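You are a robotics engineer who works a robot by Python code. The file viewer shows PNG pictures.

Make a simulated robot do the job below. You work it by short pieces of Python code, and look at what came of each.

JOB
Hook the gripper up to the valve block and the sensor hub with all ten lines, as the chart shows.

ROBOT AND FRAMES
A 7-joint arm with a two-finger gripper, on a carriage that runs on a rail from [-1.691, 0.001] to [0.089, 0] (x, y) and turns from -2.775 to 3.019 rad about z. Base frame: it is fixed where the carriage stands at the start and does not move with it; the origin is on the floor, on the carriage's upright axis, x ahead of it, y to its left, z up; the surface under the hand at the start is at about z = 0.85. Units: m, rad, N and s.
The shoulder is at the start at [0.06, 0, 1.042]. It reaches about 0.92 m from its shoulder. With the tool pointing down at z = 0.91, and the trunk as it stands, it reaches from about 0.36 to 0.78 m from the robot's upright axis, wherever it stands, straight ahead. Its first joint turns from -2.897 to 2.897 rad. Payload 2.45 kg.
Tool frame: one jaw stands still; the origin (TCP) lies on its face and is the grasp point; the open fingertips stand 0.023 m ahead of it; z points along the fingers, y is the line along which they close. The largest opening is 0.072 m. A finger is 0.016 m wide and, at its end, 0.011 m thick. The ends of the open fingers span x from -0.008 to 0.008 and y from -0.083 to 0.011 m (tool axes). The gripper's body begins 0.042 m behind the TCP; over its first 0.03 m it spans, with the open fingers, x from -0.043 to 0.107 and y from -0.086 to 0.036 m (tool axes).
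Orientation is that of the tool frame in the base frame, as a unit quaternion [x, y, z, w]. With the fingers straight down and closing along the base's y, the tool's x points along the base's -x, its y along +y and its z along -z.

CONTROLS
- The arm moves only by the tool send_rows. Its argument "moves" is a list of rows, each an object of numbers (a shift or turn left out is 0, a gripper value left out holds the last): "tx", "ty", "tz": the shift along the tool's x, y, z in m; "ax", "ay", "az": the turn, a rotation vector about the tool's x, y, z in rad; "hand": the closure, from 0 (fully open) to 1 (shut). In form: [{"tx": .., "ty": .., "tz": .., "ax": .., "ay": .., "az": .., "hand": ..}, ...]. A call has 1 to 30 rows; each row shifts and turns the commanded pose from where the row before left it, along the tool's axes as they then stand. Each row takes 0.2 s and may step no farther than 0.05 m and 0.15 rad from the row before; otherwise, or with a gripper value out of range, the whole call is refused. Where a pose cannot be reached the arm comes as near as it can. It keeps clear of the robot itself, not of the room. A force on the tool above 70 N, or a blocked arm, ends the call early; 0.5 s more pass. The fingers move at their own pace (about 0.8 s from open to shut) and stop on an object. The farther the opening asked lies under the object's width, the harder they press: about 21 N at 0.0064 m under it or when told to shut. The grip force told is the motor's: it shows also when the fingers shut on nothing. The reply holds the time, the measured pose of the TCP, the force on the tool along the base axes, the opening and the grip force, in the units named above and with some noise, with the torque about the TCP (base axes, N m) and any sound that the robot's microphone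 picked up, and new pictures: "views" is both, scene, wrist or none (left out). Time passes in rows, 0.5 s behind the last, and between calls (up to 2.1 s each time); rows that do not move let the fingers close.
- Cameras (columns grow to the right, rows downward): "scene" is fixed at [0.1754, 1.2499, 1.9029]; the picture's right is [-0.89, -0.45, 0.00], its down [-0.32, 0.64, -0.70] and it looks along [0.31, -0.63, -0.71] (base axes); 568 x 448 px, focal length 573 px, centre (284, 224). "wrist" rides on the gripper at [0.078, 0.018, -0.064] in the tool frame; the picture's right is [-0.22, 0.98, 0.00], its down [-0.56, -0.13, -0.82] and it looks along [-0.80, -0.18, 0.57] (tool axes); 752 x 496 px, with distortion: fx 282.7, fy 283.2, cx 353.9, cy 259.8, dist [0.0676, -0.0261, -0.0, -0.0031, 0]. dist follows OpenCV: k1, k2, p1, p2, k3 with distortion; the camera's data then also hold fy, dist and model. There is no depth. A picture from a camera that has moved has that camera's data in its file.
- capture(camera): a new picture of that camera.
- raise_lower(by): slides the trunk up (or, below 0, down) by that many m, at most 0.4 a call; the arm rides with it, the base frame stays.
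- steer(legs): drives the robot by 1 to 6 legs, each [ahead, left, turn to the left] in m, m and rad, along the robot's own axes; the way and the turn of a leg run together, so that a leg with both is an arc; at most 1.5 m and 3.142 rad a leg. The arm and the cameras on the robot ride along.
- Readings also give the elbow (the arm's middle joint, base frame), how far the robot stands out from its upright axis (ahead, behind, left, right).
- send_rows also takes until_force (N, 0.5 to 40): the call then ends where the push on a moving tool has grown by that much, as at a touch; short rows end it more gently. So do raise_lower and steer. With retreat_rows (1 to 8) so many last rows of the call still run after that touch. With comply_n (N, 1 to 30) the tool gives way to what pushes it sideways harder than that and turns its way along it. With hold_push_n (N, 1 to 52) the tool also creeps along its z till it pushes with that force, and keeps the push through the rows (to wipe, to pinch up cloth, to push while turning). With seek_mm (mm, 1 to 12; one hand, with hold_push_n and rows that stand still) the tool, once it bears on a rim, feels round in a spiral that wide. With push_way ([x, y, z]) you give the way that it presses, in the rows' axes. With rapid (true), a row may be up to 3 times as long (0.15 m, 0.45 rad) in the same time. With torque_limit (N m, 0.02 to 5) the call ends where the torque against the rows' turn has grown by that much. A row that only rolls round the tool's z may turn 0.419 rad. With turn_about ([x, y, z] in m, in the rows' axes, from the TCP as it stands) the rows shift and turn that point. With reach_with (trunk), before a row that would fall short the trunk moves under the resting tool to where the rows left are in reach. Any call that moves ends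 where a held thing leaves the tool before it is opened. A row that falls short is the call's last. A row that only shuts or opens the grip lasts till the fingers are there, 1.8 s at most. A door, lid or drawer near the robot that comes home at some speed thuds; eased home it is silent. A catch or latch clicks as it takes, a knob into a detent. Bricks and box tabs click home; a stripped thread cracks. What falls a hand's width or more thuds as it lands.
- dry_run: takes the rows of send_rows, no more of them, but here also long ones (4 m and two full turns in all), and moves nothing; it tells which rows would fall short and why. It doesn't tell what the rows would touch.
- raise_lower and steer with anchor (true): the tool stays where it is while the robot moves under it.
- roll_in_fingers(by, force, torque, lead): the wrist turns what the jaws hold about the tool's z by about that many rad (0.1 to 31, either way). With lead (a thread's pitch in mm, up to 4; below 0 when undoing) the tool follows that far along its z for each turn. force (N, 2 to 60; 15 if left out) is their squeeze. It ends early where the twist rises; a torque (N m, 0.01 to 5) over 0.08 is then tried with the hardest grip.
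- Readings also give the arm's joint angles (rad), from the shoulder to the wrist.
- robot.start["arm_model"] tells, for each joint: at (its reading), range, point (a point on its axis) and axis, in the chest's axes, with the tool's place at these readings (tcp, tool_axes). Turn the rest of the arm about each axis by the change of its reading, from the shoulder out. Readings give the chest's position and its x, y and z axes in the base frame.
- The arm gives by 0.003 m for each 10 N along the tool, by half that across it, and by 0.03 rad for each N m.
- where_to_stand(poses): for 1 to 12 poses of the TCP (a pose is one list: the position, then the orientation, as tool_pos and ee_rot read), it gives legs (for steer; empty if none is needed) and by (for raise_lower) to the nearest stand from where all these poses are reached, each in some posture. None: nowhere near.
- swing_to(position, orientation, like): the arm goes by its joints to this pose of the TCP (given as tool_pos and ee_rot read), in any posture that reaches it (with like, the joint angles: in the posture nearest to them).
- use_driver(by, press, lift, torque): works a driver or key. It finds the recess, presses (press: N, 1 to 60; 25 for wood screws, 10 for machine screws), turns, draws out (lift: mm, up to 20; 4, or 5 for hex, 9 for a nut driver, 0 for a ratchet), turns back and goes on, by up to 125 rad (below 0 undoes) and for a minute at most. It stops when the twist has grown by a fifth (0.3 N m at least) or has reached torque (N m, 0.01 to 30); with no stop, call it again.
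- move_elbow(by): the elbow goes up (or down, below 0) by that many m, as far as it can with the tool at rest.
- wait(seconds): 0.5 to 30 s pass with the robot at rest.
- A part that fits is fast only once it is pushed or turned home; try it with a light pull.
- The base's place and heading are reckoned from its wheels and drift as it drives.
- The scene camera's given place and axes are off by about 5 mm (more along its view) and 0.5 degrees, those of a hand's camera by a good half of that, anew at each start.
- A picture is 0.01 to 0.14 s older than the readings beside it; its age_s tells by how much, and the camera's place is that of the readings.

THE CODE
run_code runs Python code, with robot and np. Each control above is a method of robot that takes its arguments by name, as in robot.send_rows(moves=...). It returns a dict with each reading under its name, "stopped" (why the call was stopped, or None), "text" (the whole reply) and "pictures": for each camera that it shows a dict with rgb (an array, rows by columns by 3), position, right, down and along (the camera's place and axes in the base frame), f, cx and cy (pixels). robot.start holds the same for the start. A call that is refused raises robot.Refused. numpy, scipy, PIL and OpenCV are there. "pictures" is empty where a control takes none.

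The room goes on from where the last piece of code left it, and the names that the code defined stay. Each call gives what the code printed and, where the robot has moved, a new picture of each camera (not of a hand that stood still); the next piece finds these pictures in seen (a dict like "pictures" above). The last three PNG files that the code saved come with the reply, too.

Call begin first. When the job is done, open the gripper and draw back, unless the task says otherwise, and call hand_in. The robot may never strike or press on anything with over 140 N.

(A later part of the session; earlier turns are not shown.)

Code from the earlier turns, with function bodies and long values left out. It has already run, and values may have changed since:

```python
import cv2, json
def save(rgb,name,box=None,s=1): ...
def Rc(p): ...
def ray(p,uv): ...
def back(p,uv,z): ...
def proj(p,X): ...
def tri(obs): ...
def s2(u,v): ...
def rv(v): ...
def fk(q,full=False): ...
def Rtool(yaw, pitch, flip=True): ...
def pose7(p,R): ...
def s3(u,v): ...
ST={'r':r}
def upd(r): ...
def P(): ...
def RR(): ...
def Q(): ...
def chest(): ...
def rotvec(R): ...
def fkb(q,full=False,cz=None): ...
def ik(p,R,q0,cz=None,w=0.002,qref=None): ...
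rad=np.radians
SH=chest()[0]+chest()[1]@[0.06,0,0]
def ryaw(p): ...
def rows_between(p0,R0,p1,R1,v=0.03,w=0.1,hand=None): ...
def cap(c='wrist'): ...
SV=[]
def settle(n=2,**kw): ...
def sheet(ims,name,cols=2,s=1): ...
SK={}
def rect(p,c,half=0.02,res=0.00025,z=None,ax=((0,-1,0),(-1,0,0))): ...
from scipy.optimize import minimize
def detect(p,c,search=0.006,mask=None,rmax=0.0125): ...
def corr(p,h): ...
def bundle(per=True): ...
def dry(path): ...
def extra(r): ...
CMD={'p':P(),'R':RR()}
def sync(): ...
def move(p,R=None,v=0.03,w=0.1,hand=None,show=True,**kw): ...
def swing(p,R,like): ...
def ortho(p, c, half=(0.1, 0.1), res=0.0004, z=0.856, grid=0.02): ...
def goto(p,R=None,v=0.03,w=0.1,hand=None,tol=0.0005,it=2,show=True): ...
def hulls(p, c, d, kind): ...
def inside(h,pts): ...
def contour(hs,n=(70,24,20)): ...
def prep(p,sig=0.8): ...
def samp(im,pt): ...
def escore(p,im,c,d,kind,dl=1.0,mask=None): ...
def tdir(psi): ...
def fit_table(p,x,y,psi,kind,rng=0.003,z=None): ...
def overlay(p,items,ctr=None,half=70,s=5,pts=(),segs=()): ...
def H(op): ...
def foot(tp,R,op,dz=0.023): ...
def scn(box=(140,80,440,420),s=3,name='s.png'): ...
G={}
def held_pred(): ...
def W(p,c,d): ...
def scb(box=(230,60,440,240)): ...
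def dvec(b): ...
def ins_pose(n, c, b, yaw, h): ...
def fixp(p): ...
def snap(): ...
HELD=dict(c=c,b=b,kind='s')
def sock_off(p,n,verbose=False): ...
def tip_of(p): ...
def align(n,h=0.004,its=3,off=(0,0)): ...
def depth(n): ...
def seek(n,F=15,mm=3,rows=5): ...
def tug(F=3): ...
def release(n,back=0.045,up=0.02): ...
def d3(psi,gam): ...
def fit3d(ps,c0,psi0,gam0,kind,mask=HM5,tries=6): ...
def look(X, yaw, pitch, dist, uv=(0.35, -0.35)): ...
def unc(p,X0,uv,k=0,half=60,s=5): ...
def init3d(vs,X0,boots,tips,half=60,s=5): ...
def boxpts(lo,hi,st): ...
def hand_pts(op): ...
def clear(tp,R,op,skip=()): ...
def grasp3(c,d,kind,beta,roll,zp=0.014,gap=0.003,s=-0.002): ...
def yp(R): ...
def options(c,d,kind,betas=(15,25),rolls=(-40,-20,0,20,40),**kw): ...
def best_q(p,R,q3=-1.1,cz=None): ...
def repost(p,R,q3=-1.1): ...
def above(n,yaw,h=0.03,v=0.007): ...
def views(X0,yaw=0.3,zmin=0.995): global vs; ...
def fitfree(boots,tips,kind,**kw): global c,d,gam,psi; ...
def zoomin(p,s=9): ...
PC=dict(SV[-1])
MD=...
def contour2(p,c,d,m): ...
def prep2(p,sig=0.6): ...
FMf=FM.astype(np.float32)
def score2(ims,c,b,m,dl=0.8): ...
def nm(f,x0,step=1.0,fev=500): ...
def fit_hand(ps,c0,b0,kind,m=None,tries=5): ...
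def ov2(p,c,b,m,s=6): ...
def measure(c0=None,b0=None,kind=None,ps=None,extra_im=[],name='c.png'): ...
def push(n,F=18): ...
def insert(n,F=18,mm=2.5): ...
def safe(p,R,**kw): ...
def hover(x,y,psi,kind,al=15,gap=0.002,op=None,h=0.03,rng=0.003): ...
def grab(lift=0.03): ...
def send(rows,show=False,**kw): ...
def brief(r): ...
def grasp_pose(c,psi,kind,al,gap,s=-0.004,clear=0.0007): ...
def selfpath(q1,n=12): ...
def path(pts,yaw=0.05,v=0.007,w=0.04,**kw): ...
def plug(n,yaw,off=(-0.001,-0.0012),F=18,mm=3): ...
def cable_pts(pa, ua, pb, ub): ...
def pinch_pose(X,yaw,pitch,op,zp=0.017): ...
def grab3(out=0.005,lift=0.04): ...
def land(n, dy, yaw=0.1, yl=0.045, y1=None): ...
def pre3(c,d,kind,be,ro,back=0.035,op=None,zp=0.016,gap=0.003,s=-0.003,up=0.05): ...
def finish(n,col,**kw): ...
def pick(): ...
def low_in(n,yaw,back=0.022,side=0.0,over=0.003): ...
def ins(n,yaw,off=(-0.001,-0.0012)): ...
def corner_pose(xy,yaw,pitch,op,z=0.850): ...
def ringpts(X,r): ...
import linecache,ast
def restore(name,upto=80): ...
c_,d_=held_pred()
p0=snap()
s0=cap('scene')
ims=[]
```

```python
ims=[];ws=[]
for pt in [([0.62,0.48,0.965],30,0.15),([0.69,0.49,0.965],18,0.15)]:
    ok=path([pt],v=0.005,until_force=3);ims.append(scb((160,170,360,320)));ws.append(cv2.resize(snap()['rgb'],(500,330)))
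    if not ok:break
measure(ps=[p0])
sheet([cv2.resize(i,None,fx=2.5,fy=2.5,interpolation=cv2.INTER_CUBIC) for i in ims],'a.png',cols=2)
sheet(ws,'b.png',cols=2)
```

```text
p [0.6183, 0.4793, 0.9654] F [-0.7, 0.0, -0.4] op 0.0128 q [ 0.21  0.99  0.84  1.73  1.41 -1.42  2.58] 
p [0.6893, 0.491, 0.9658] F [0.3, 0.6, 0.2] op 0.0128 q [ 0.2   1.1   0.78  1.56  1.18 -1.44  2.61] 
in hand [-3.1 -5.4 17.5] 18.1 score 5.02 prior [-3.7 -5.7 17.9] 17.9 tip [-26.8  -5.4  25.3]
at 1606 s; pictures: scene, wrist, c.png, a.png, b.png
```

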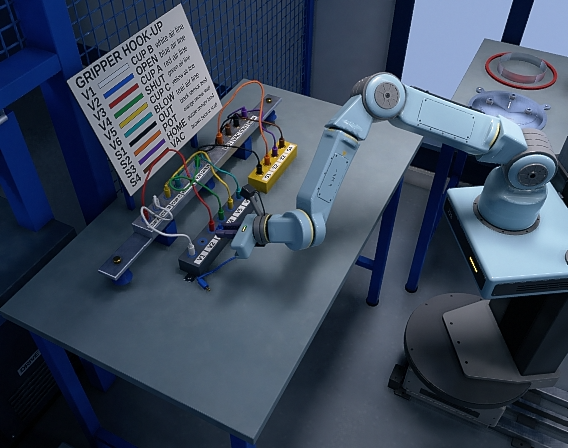

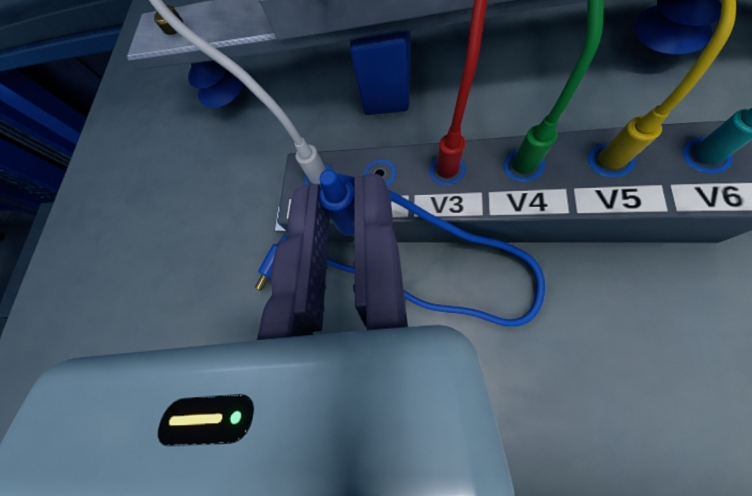

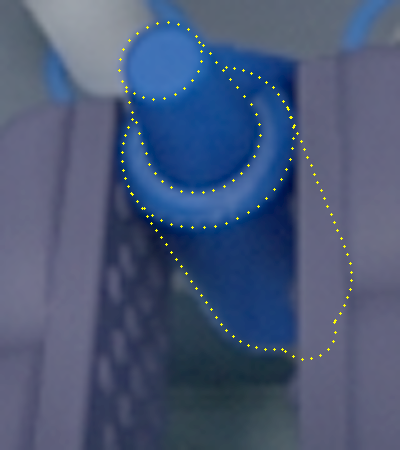

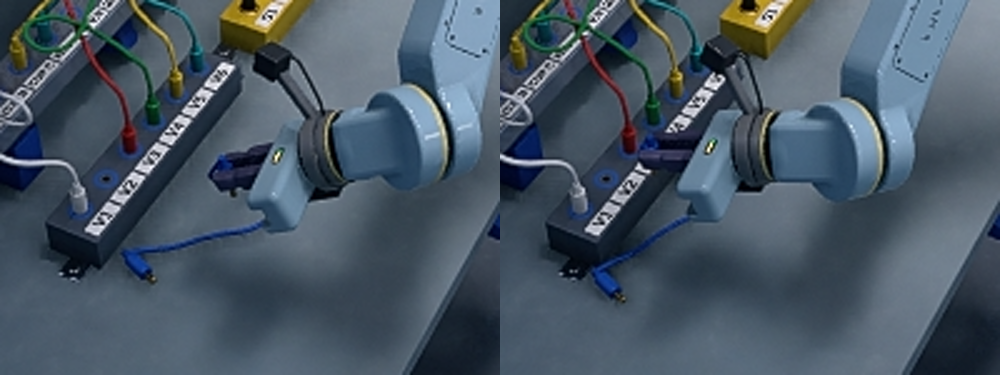

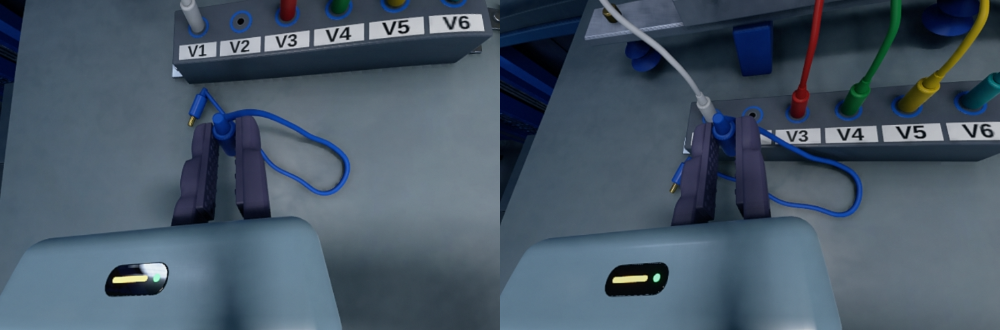

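```python
above('V2',0.1,h=0.018,v=0.004)
measure()
save(cap('scene')['rgb'],'a.png',(150,170,300,320),5)
```

```text
every row is in reach [(6.2, 'fix', 'valve'), (6.2, 'mov', 'valve'), (6.7, 'mov', 'V1'), (14.8, 'fix', 'V3')]
p [0.7497, 0.4879, 0.9413] F [1.3, 0.4, -0.6] op 0.0128 q [ 0.19  1.2   0.74  1.34  1.13 -1.33  2.5 ] 
   err mm [ 1.1 -0.9  0.7] rot [ 0.004  0.005 -0.001]
in hand [-2.4 -5.1 17.4] 19.6 score 5.06 prior [-3.1 -5.4 17.5] 18.1 tip [-26.   -5.1  25.8]
at 1610 s; pictures: scene, wrist, c.png, a.png
```

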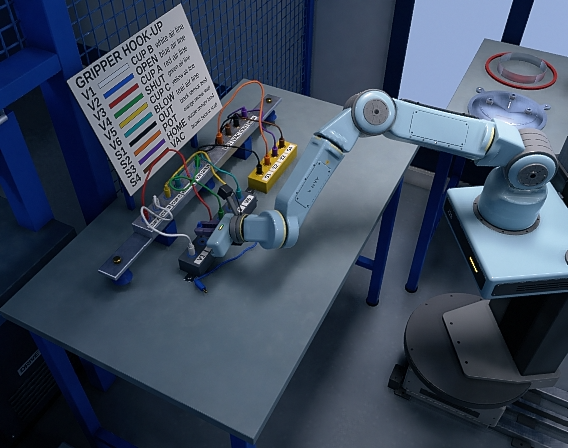

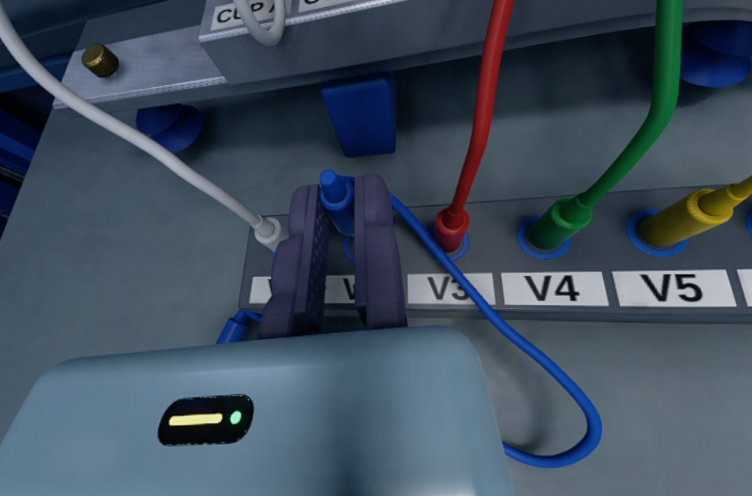

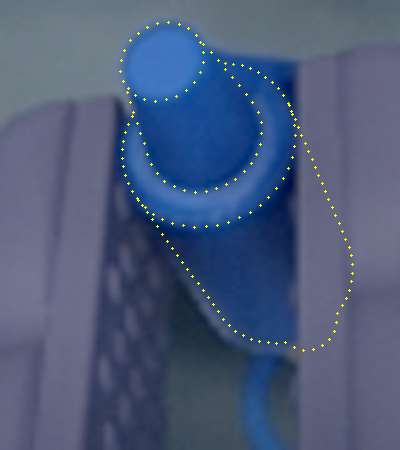

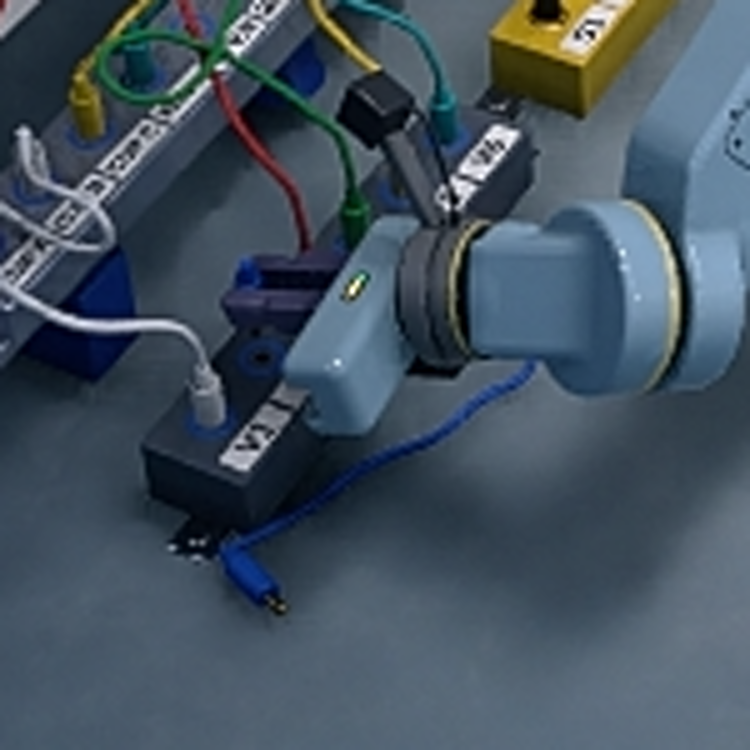

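```python
HELD.update(c=np.array([-0.0031,-0.0054,0.0175]),b=rad(18.0))
ok=plug('V2',0.1)
if ok: finish('V2','blue',up=0.02,back=0.04)
```

```text
align V2 e mm [-0.8 -1.7 -3.4] tilt [-0.2  0.2  0. ] rings 0 [0. 0. 0.]
align V2 e mm [ 0.5 -1.3  0.4] tilt [ 0.1 -0.1  0. ] rings 0 [0. 0. 0.]
   >> stopped in row 6: force guard
   tip rel mm [-1.9 -4.1  2.7] F [-0.2, -0.3, -0.7] op 0.0128
   >> stopped in row 5: force guard
   tip rel mm [-0.3 -2.4  3.1] F [0.8, 0.2, 2.9] op 0.0128
no snap heard depth -3.1
at 1616 s; pictures: scene, wrist, a.png
```

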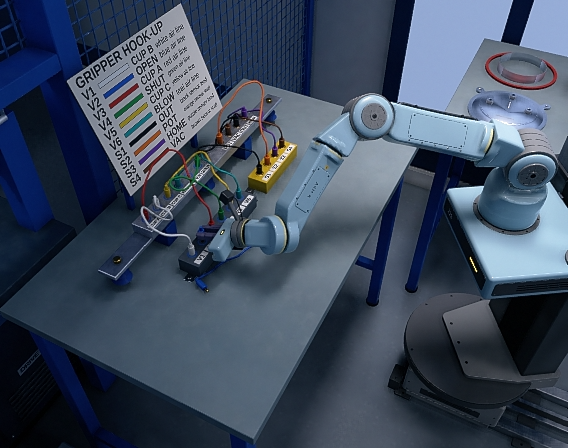

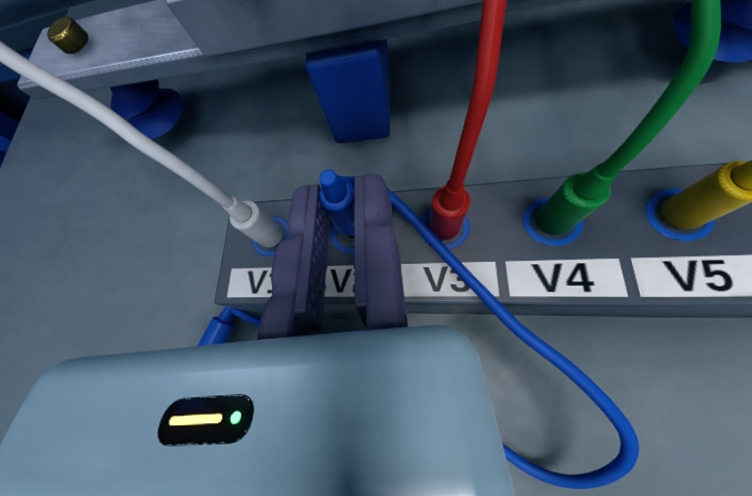

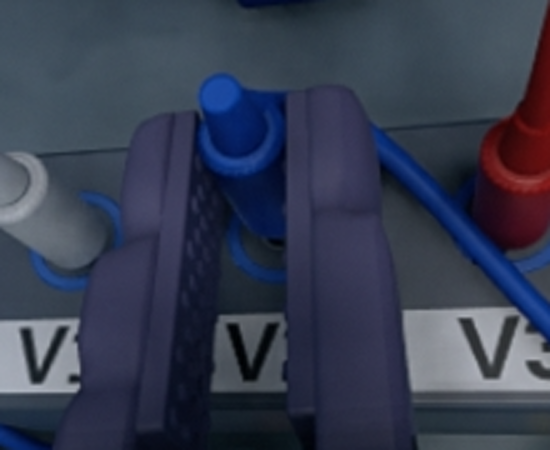

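```python
def ring_off(p,ns,ws=None):
    im=p['rgb'].astype(np.float32);B=cv2.GaussianBlur((im[...,2]-im[...,0])/(im.sum(2)+60),(0,0),0.6)
    pt,_=contour2(PC,HELD['c'],dvec(HELD['b']),MD['a']);M=(FMf>0.2).astype(np.uint8);cv2.fillConvexPoly(M,cv2.convexHull(pt.round().astype(np.int32)),1);M=cv2.dilate(M,np.ones((3,3),np.uint8)).astype(np.float32)
    a=np.arange(90)*2*np.pi/90;U=np.c_[np.cos(a),np.sin(a),0*a]
    def sc(o):
        tot=0
        for i,n in enumerate(ns):
            v=[];ok=np.ones(90,bool)
            for r in (0.0076,0.0094,0.0112):
                uv=proj(p,SK[n]+[o[0],o[1],0]+r*U);v.append(samp(B,uv));ok&=samp(M,uv)<0.3
            tot+=(ws[i] if ws else 1)*np.clip(v[1]-np.maximum(v[0],v[2]),0,None)[ok].sum()
        return -tot
    g=min((sc((x,y)),x,y) for x in np.arange(-0.005,0.0051,0.0007) for y in np.arange(-0.005,0.0051,0.0007))
    o=minimize(lambda u:sc(u*0.001),np.array(g[1:])*1000,method='Nelder-Mead',options=dict(xatol=0.02,fatol=1e-3,initial_simplex=np.array(g[1:])*1000+np.array([[0,0],[.4,0],[0,.4]])))
    return np.r_[o.x*0.001,0],-o.fun
def rel(n,ns,ws=None,show=False):
    p=snap();dl,s=ring_off(p,ns,ws);tip,dd=tip_of(p);e=tip-SK[n]-dl
    print('   tip rel ring mm',(e*1000).round(1),'dl',(dl*1000).round(1),'score',round(s,1),'F',ST['r']['wrist_force'])
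    if show:
        aa=np.linspace(0,2*np.pi,48);U=np.c_[np.cos(aa),np.sin(aa),0*aa]
        save(overlay(p,[],ctr=np.array([370,230]),half=110,s=4,segs=[SK[m]+dl+0.0103*U for m in ns],pts=[tip]),'b.png')
    G['dl']=dl;return e
move(CMD['p']+[0,0,0.006],v=0.002,show=False)
e=rel('V2',['V2','V1','V3'],[3,1,1],show=True)
```

```text
tip rel ring mm [-1.9 -3.4  9.9] dl [0.6 0.6 0. ] score 15.2 F [-0.8, -0.4, -0.7]
at 1617 s; pictures: scene, wrist, b.png
```

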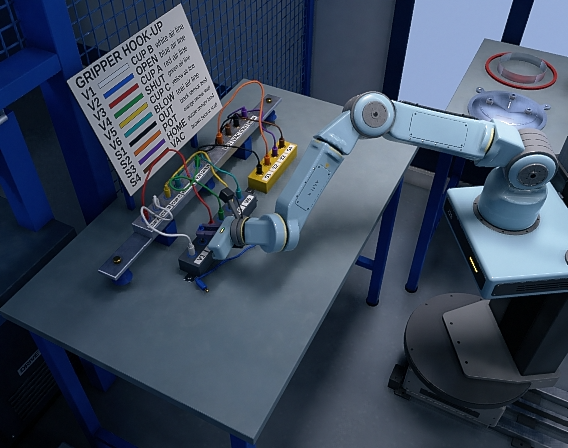

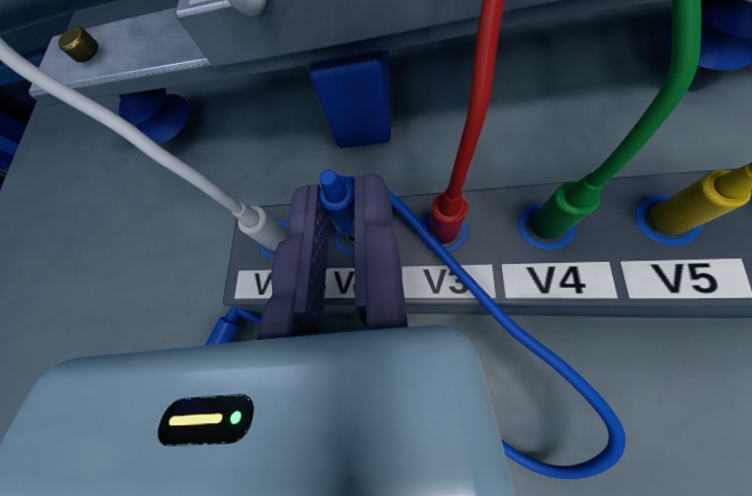

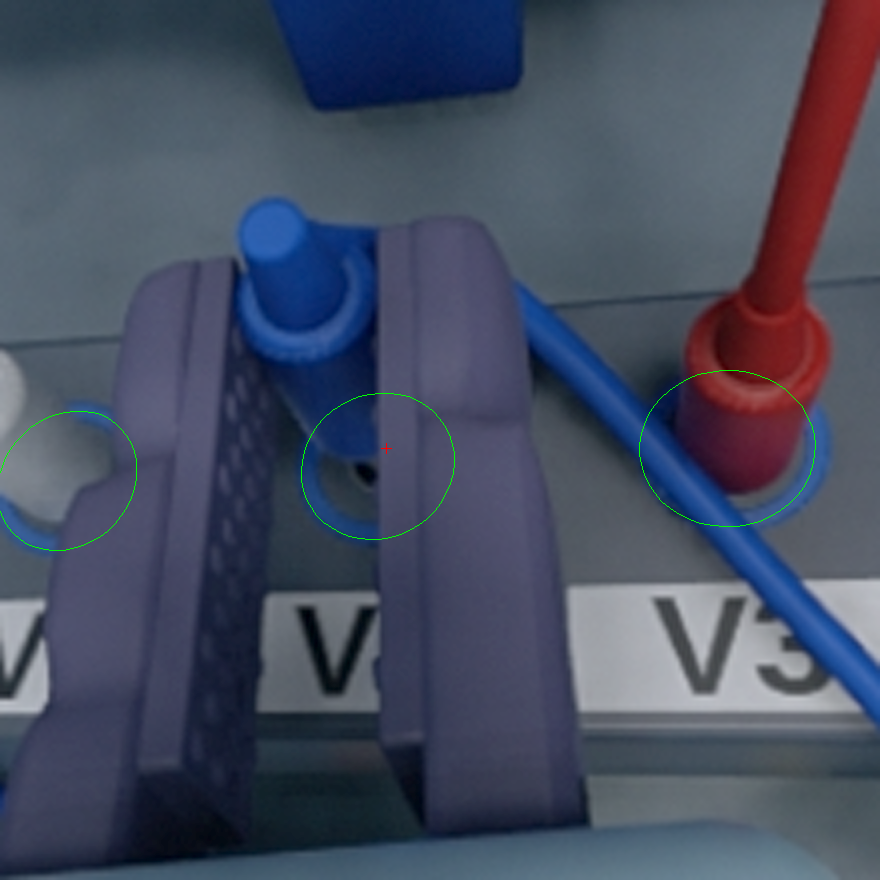

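```python
def ins2(n,ns,ws,yaw,off=(-0.001,-0.0012)):
    o=rv([0,0,yaw])@[off[0],off[1],0]
    for i in range(4):
        e=rel(n,ns,ws)
        if np.linalg.norm((e-o)[:2])<0.0005 and e[2]<0.008: break
        dz=0.0065-e[2];move(CMD['p']+np.r_[(o-e)[:2]*0.85,dz if e[2]>0.008 else 0],v=0.002,until_force=3,show=False)
    for i in range(6):
        r=move(CMD['p']+[0,0,-0.002],v=0.001,until_force=3,show=False);e=rel(n,ns,ws)
        if r['stopped'] or e[2]<0:break
    if e[2]>0.0016: print('stands on the rim?');return False
    t,d_=push(n,9)
    if 'snap' not in t and d_>0.002: t,d_=push(n,18)
    print('SNAP' if 'snap' in t else 'no snap',round(d_*1000,1))
    save(SV[-1]['rgb'],'a.png',(240,140,460,320),2.5)
    return 'snap' in t
ok=ins2('V2',['V2','V1'],[3,1],0.1)
if ok: finish('V2','blue',up=0.02,back=0.04)
```

```text
tip rel ring mm [-1.9 -3.4  9.9] dl [0.6 0.6 0. ] score 13.4 F [-0.8, -0.4, -0.7]
   tip rel ring mm [-1.5 -1.2  5.1] dl [-1.3  1.3  0. ] score 10.8 F [-1.0, -0.7, -0.6]
   tip rel ring mm [-1.4 -1.2  5.4] dl [-1.3  1.2  0. ] score 10.7 F [-0.8, -0.8, -0.5]
   tip rel ring mm [-0.6 -1.1  6.5] dl [-0.2 -0.5  0. ] score 10.8 F [1.0, 0.0, -0.8]
   tip rel ring mm [ 0.2 -0.2  2.2] dl [ 1.  -0.3  0. ] score 11.8 F [-0.8, 0.0, 0.7]
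   >> stopped in row 3: force guard
   tip rel ring mm [-0.5 -1.2  1.5] dl [-1.4 -0.2  0. ] score 12.7 F [-0.7, 1.9, -0.7]
   >> stopped in row 10: force guard
   tip rel mm [ 1.4 -1.1 -5.3] F [-0.3, 0.4, -1.3] op 0.0128
   >> heard: snap
   >> stopped in row 11: force guard
   tip rel mm [ 0.  -1.4 -8.2] F [-2.8, -1.5, 2.7] op 0.0128
SNAP 8.2
   tug: rose mm 0.4 F [-3.1, 0.1, -3.3] NOT HELD
p [0.7097, 0.481, 0.9464] F [-0.6, -0.4, 0.9] op 0.0198 q [ 0.18  1.13  0.72  1.5   1.18 -1.42  2.62] 
   err mm [-1.1 -0.5 -2.3] rot [ 0.002 -0.016 -0.005]
at 1632 s; pictures: scene, wrist, a.png
```

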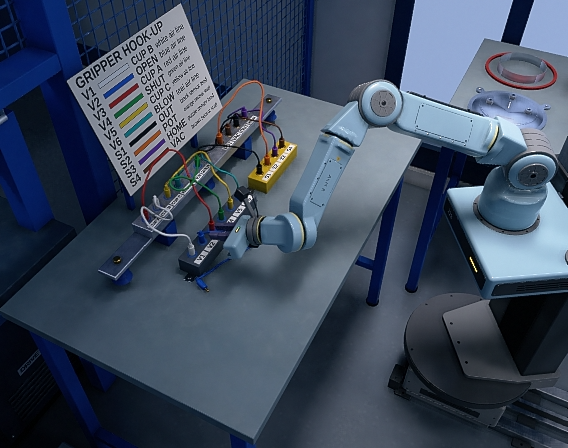

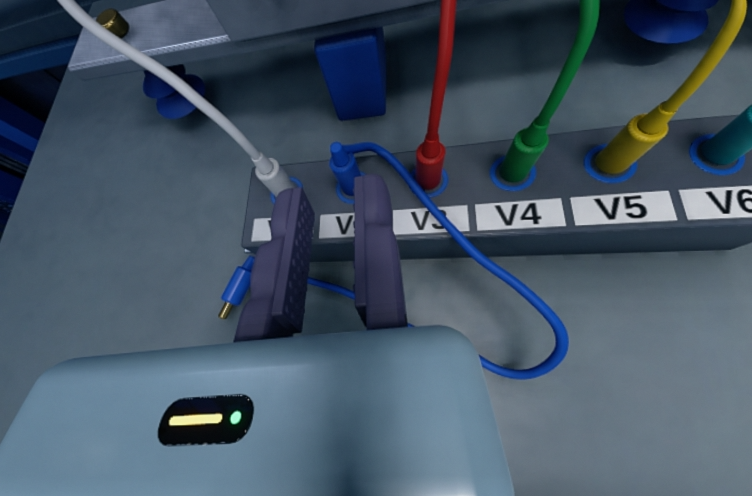

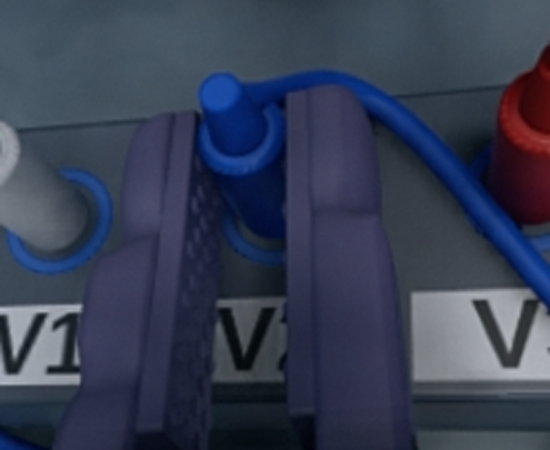

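```python
path([([0.68,0.48,0.99],22,0.1),([0.665,0.47,1.0],45,0.15)],v=0.008,until_force=3)
send([dict(hand=H(0.06))]);pb=snap()
save(ortho(pb,(0.66,0.49),(0.11,0.15),0.0003),'a.png')
```

```text
p [0.6663, 0.4701, 1.0] F [-0.1, -0.1, -0.4] op 0.0198 q [ 0.3   0.97  0.93  1.51  1.74 -1.19  2.04]
at 1638 s; pictures: scene, wrist, a.png
```

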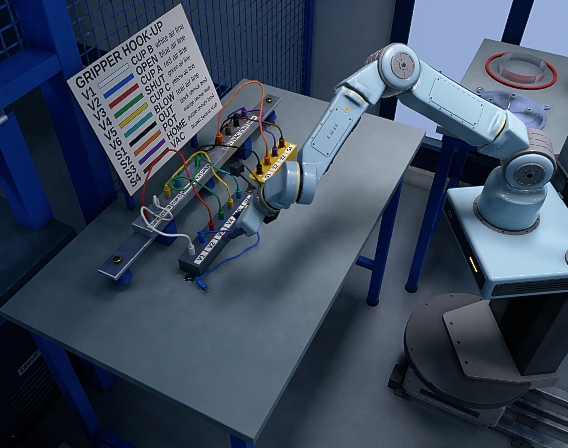

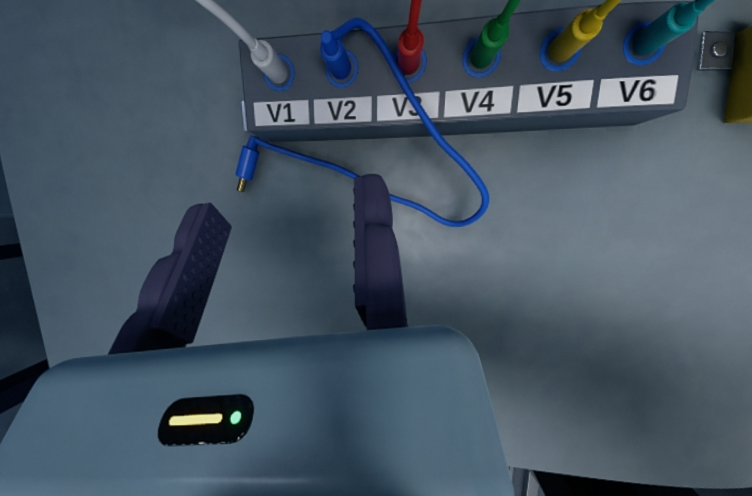

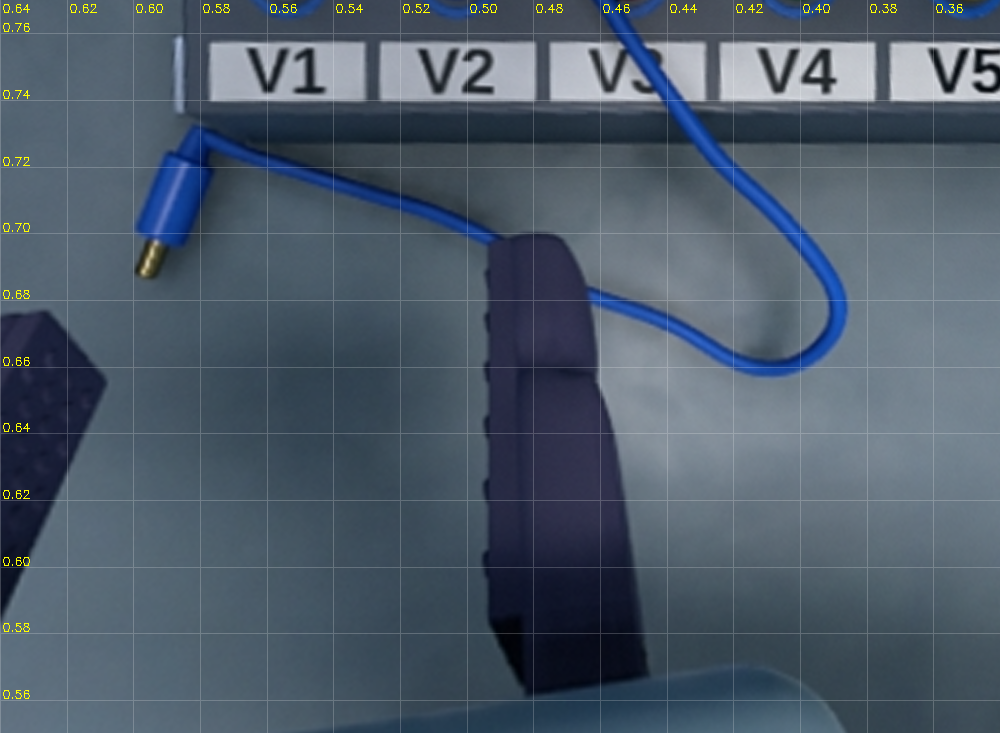

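```python
f=fit_table(pb,0.709,0.588,-0.33,'a',rng=0.004);print(f)
op=0.024
for yw,pit in [(-0.25,42),(-0.15,45),(-0.05,47),(0.0,50)]:
    xy=f[0][:2]-0.003*np.array([np.cos(f[1]),np.sin(f[1])])
    tp,R=corner_pose(xy,yw,pit,op)
    print(yw,pit,round(np.linalg.norm(tp-0.1816*R[:,2]-SH),3),dry([(tp+[-0.01,0,0.05],R),(tp,R)])[:60],[q for q in clear(tp+[0,0,0.001],R,op)[:7] if q[1:]not in(('fix','table'),('mov','table'))])
```

```text
(array([0.7103, 0.5874, 0.8565]), np.float64(-0.4071217550473589), np.float64(8.199130058288574))
-0.25 42 0.722 every row is in reach [(13.3, 'fix', 'valve'), (30.5, 'box', 'table'), (32.0, 'mov', 'valve'), (34.1, 'slab', 'table'), (46.1, 'wrist', 'table')]
-0.15 45 0.712 every row is in reach [(10.8, 'fix', 'valve'), (33.3, 'mov', 'valve'), (34.9, 'box', 'table'), (37.1, 'slab', 'table'), (51.2, 'wrist', 'table')]
-0.05 47 0.704 every row is in reach [(8.5, 'fix', 'valve'), (34.6, 'mov', 'valve'), (37.8, 'box', 'table'), (39.0, 'slab', 'table'), (50.7, 'fix', 'V1')]
0.0 50 0.704 every row is in reach [(6.8, 'fix', 'valve'), (35.3, 'mov', 'valve'), (41.8, 'slab', 'table'), (42.1, 'box', 'table'), (46.1, 'cam', 'V1')]
at 1638 s; pictures: scene, wrist
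```

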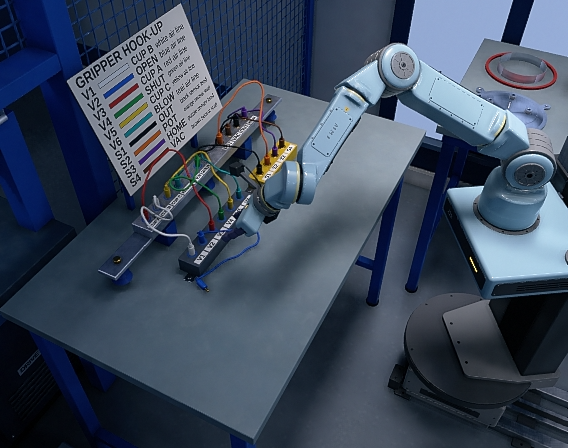

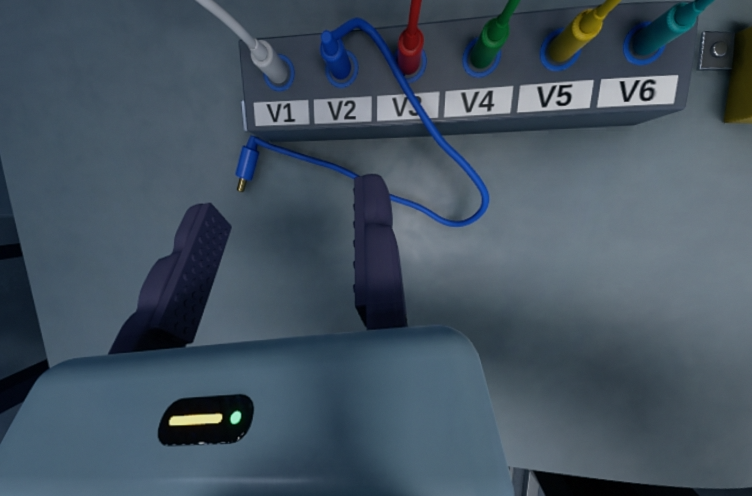

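```python
tp,R=corner_pose(xy,-0.25,43,op)
safe(tp+[-0.02,0,0.06],R,hand=H(op),v=0.012,until_force=4,show=False);goto(tp+[0,0,0.022],R,v=0.006,it=1)
p=snap()
save(overlay(p,[(f[0],tdir(f[1]),'a')],segs=foot(tp,R,op),half=80,s=4),'a.png')
```

```text
p [0.6929, 0.5799, 0.8937] F [0.4, 0.1, -0.4] op 0.0235 q [-0.18  1.42  0.75  0.59  1.95 -1.51  2.12] 
   err mm [-0.7  0.1  0.2] rot [-0.003 -0.001  0.005]
at 1646 s; pictures: scene, wrist, a.png
```

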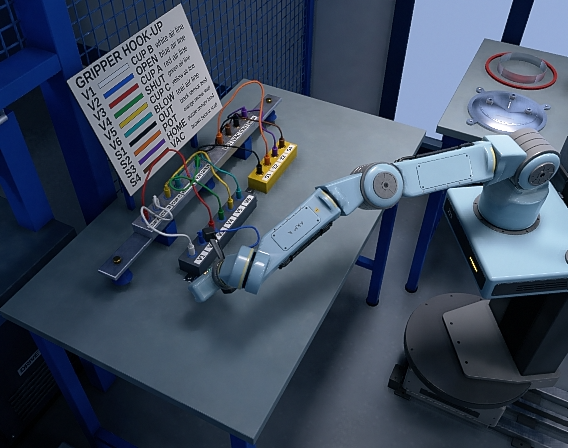

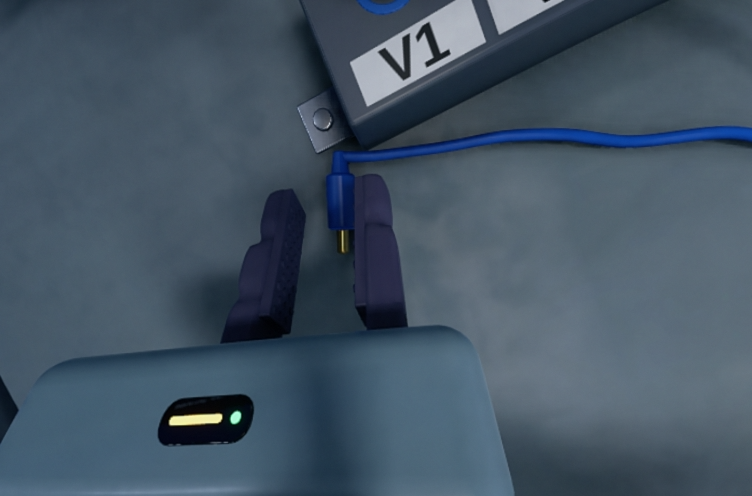

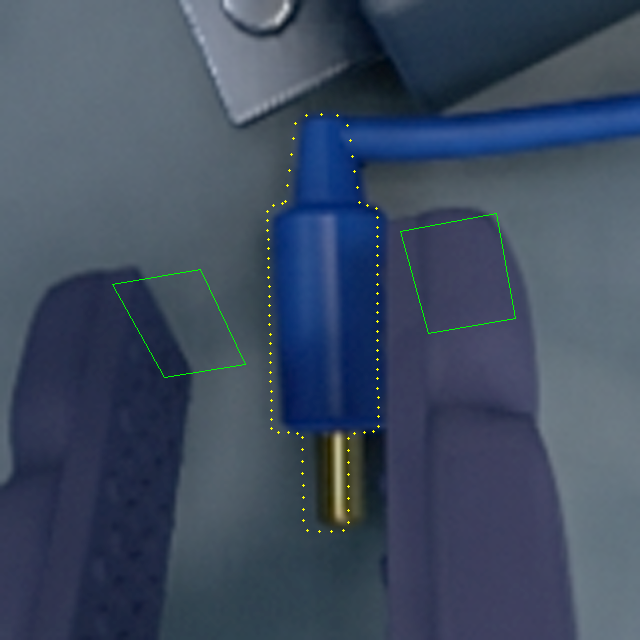

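```python
r=move(tp+[0,-0.0007,-0.004],R,v=0.003,until_force=2.5,show=False);print('dz',(P()-tp).round(4))
r=send([dict(hand=1.0)]);brief(r)
ims=[]
if 0.011<r['opening']<0.0145:
    move(CMD['p']+[-0.003,0,0.008],v=0.003,until_force=3,show=False)
    for xy_,yw in [((0.65,0.545),-0.05),((0.585,0.45),0.35)]:
        t1,R1=corner_pose(xy_,yw,43,0.013,z=0.858);safe(t1,R1,v=0.006,w=0.03,until_force=3);ims.append(scb((170,180,370,330)))
    sheet([cv2.resize(i,None,fx=2.8,fy=2.8,interpolation=cv2.INTER_CUBIC) for i in ims],'a.png',cols=2)
```

```text
>> stopped in row 9: force guard
dz [-0.0008 -0.002  -0.0002]
p [0.6928, 0.5778, 0.8713] F [-0.5, -0.7, 0.5] op 0.0127 q [-0.18  1.44  0.73  0.59  1.93 -1.48  2.13] 
p [0.638, 0.54, 0.8808] F [0.0, -1.5, 0.0] op 0.0127 q [-0.02  1.19  0.68  1.28  1.75 -1.31  2.38] 
   err mm [-0.3  0.9  1.3] rot [ 0.001  0.005 -0.002]
p [0.5779, 0.4397, 0.8802] F [0.0, 0.4, 0.8] op 0.0127 q [ 0.26  1.    0.75  1.94  1.21 -1.11  2.55] 
   err mm [ 1.3 -0.3  0.7] rot [ 0.003  0.005 -0.002]
at 1659 s; pictures: scene, wrist, a.png
```

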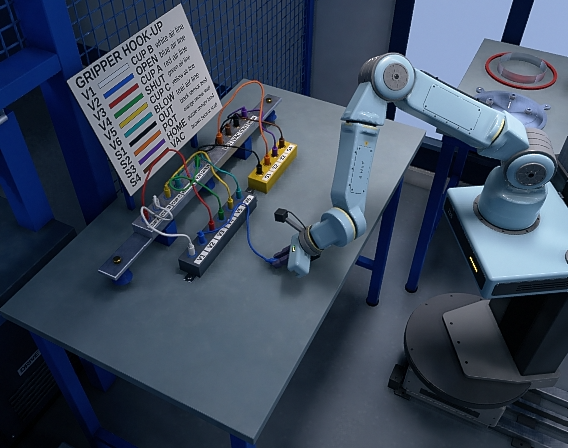

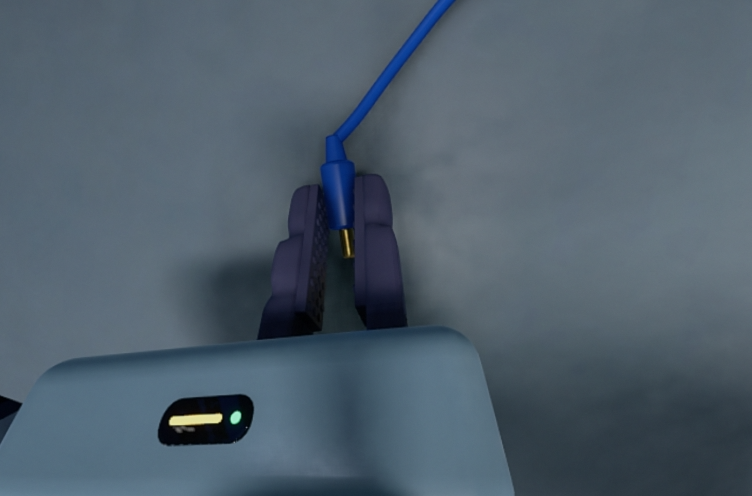

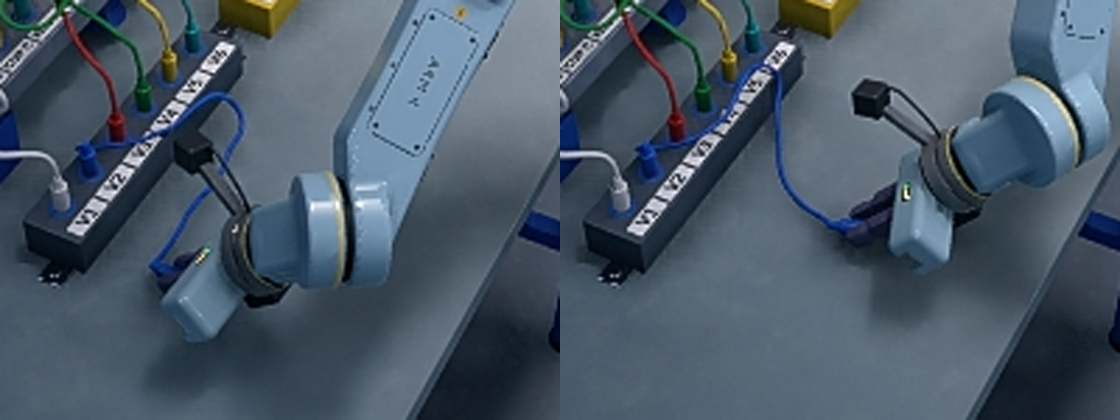

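```python
move(CMD['p']+[0,0,-0.012],v=0.002,until_force=2.5,show=False)
send([dict(hand=H(0.026))]);move(CMD['p']+CMD['R'][:,1]*0.005,v=0.003,show=False)
move(CMD['p']+[-0.01,0,0.04],v=0.006,show=False)
safe([0.635,0.425,0.98],Rtool(0.25,rad(56)),hand=H(0.05),v=0.012);pb=snap()
save(ortho(pb,(0.63,0.43),(0.10,0.10),0.0003),'a.png')
f=fit_table(pb,0.588,0.45,0.3,'a',rng=0.008);print(f)
```

```text
>> stopped in row 7: force guard
p [0.6348, 0.4265, 0.981] F [-0.3, -1.2, 0.2] op 0.0498 q [ 0.35  0.85  0.82  1.67  1.9  -0.93  1.82] 
   err mm [-0.2  1.5  1. ] rot [ 0.003 -0.004  0.002]
(array([0.5939, 0.4585, 0.8565]), np.float64(0.27461243491304527), np.float64(3.5514252185821533))
at 1666 s; pictures: scene, wrist, a.png
```

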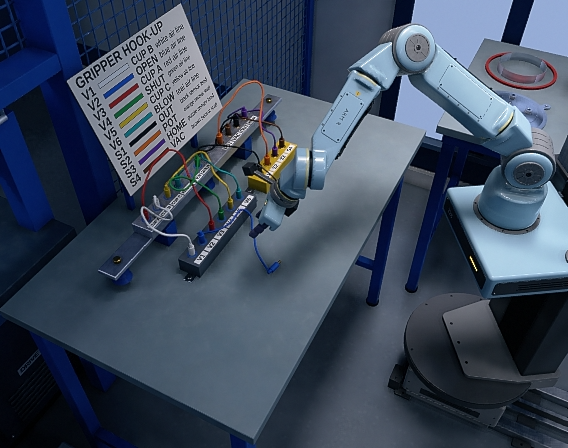

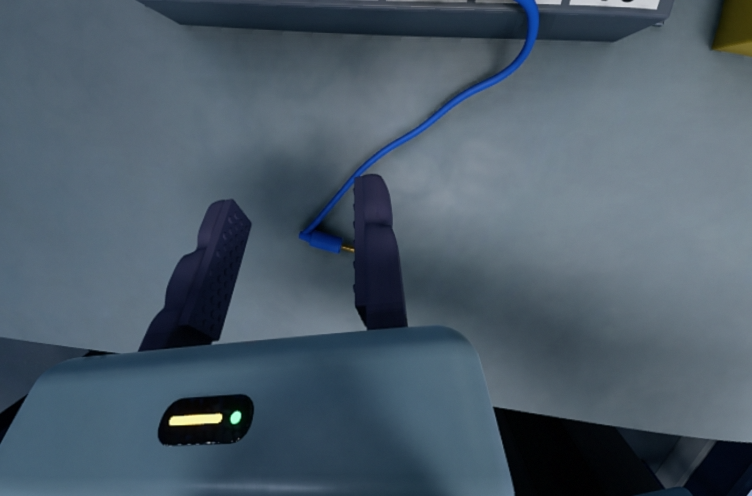

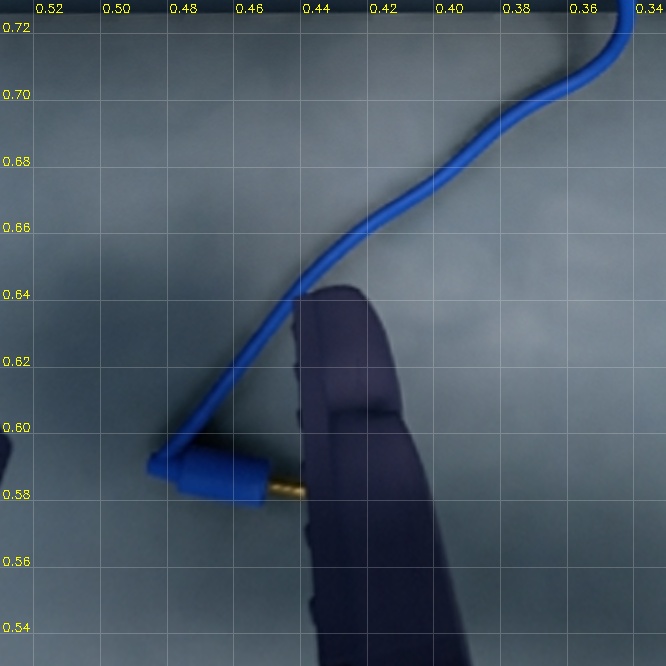

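```python
f=fit_table(pb,0.587,0.463,1.4,'a',rng=0.004);print(f)
tp,R,zp=grasp_pose(f[0],f[1],'a',17,0.002);print(clear(tp,R,0.02)[:6])
if f[2]>3:
    path([([0.59,0.45,0.98],75,0.8)],v=0.012,w=0.08)
    hover(f[0][0],f[0][1],f[1],'a',al=17)
```

```text
(array([0.5873, 0.4628, 0.8565]), np.float64(1.387097891178313), np.float64(7.225475788116455))
[(0.7, 'fix', 'table'), (0.7, 'mov', 'table'), (42.1, 'cam', 'table'), (59.3, 'slab', 'table'), (72.1, 'cam', 'valve'), (83.0, 'box', 'table')]
p [0.5898, 0.4504, 0.9807] F [0.0, -0.4, -0.4] op 0.0498 q [ 0.45  0.99  1.1   1.54  2.36 -1.16  1.  ] 
fit [0.5878 0.4618 0.8565] 79.7 score 6.08 shift [ 0.5 -1. ] q [ 0.143  1.286  1.019  0.929  2.744 -1.986  0.49 ]
at 1672 s; pictures: scene, wrist, a.png
```

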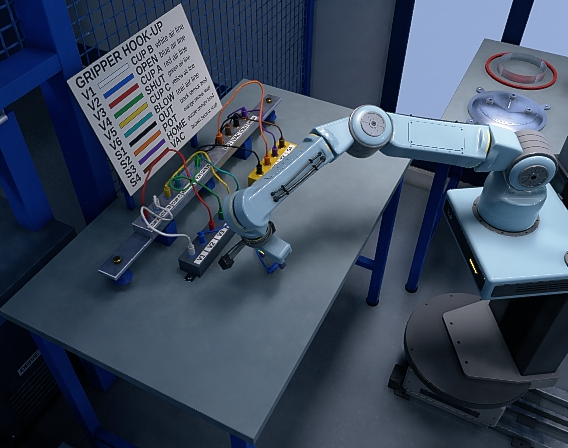

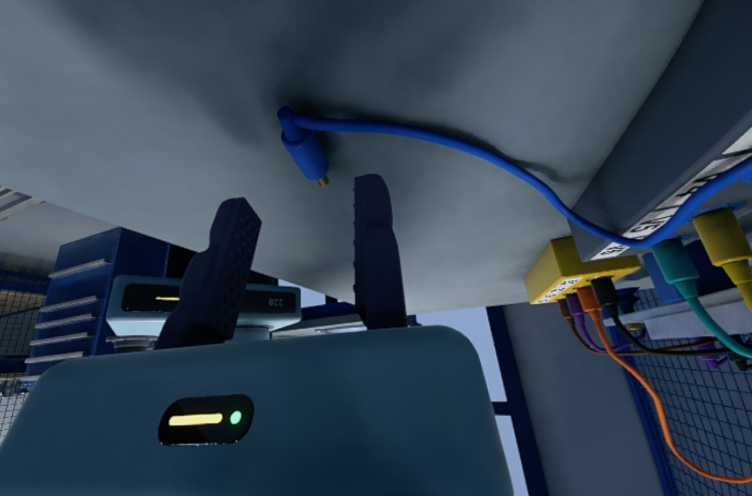

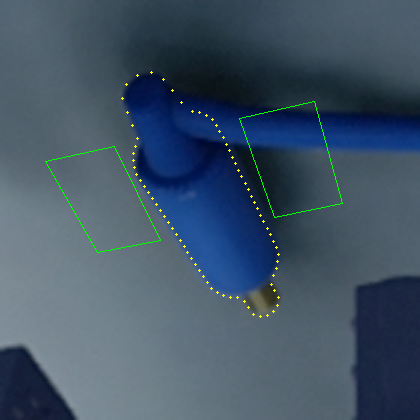

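```python
dd=tdir(G['psi']);print(dd)
boot=G['c']-0.023*dd
G['tp']=G['tp']+0.006*dd
if grab(lift=0.005):
    p_,R_=CMD['p'].copy(),CMD['R'].copy()
    for a in (-0.4,-0.8,-1.2):
        Rz=rv([0,0,a]);r=safe(boot+Rz@(p_-boot),Rz@R_,v=0.004,w=0.06,until_force=3,show=False)
        if r is None or r['stopped']:break
    brief(ST['r']);print(clear(CMD['p']-[0,0,0.005],CMD['R'],0.02)[:6])
```

```text
[-0.1786 -0.9839 -0.    ]
   >> stopped in row 8: force guard
touch dz mm -1.2 xy err [-0.2  1.4]
opening 0.013 21.0
p [0.5765, 0.4725, 0.8801] F [-0.2, -0.1, 0.3] op 0.013 q [ 0.29  1.38  1.22  1.08  2.76 -1.82  1.64] 
[(-0.5, 'fix', 'table'), (-0.5, 'mov', 'table'), (28.3, 'cam', 'valve'), (40.8, 'cam', 'table'), (47.9, 'cam', 'V3'), (52.4, 'cam', 'V2')]
at 1683 s; pictures: scene, wrist
```

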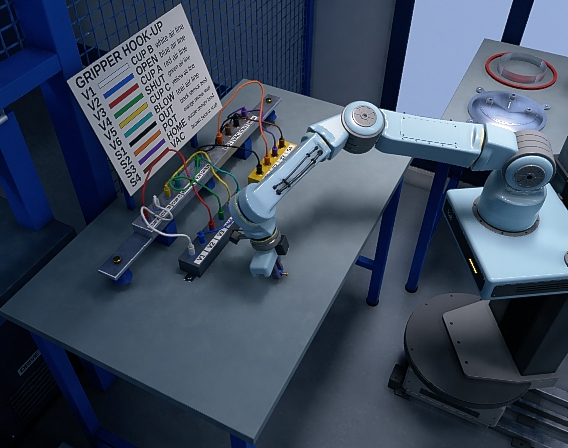

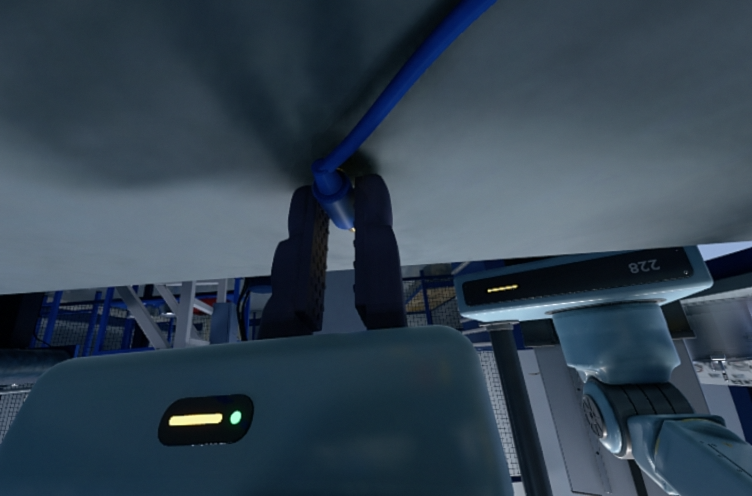

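```python
r=move(CMD['p']+[0,0,-0.009],v=0.002,until_force=2.5,show=False);print(P())
send([dict(hand=H(0.0185))]);R=CMD['R']
fw=np.r_[R[:2,0],0];fw/=np.linalg.norm(fw)
move(CMD['p']+R[:,1]*0.002+[0,0,0.0015],v=0.002,show=False)
p1=snap()
move(CMD['p']+fw*0.0065,v=0.002,until_force=3,show=False)
r=move(CMD['p']+[0,0,-0.005],v=0.002,until_force=2.5,show=False);print(P())
p2=snap()
r=send([dict(hand=1.0)]);brief(r)
move(CMD['p']+[0,0,0.03],v=0.006,until_force=3,show=False)
measure(np.array([-0.003,-0.0054,0.0175]),rad(17.5),'a')
sheet([cv2.resize(q['rgb'][130:280,260:430],None,fx=3,fy=3,interpolation=cv2.INTER_CUBIC) for q in (p1,p2)],'a.png',cols=2)
```

```text
>> stopped in row 5: force guard
[0.5766 0.4715 0.8754]
   >> stopped in row 3: force guard
[0.5833 0.4708 0.8745]
p [0.5832, 0.4708, 0.8747] F [1.1, 0.8, -0.5] op 0.013 q [ 0.28  1.38  1.21  1.05  2.76 -1.82  1.62] 
in hand [13.6 -5.5 11.2] 22.2 score 5.56 prior [-3.  -5.4 17.5] 17.5 tip [-9.6 -5.5 20.6]
at 1691 s; pictures: scene, wrist, c.png, a.png
```

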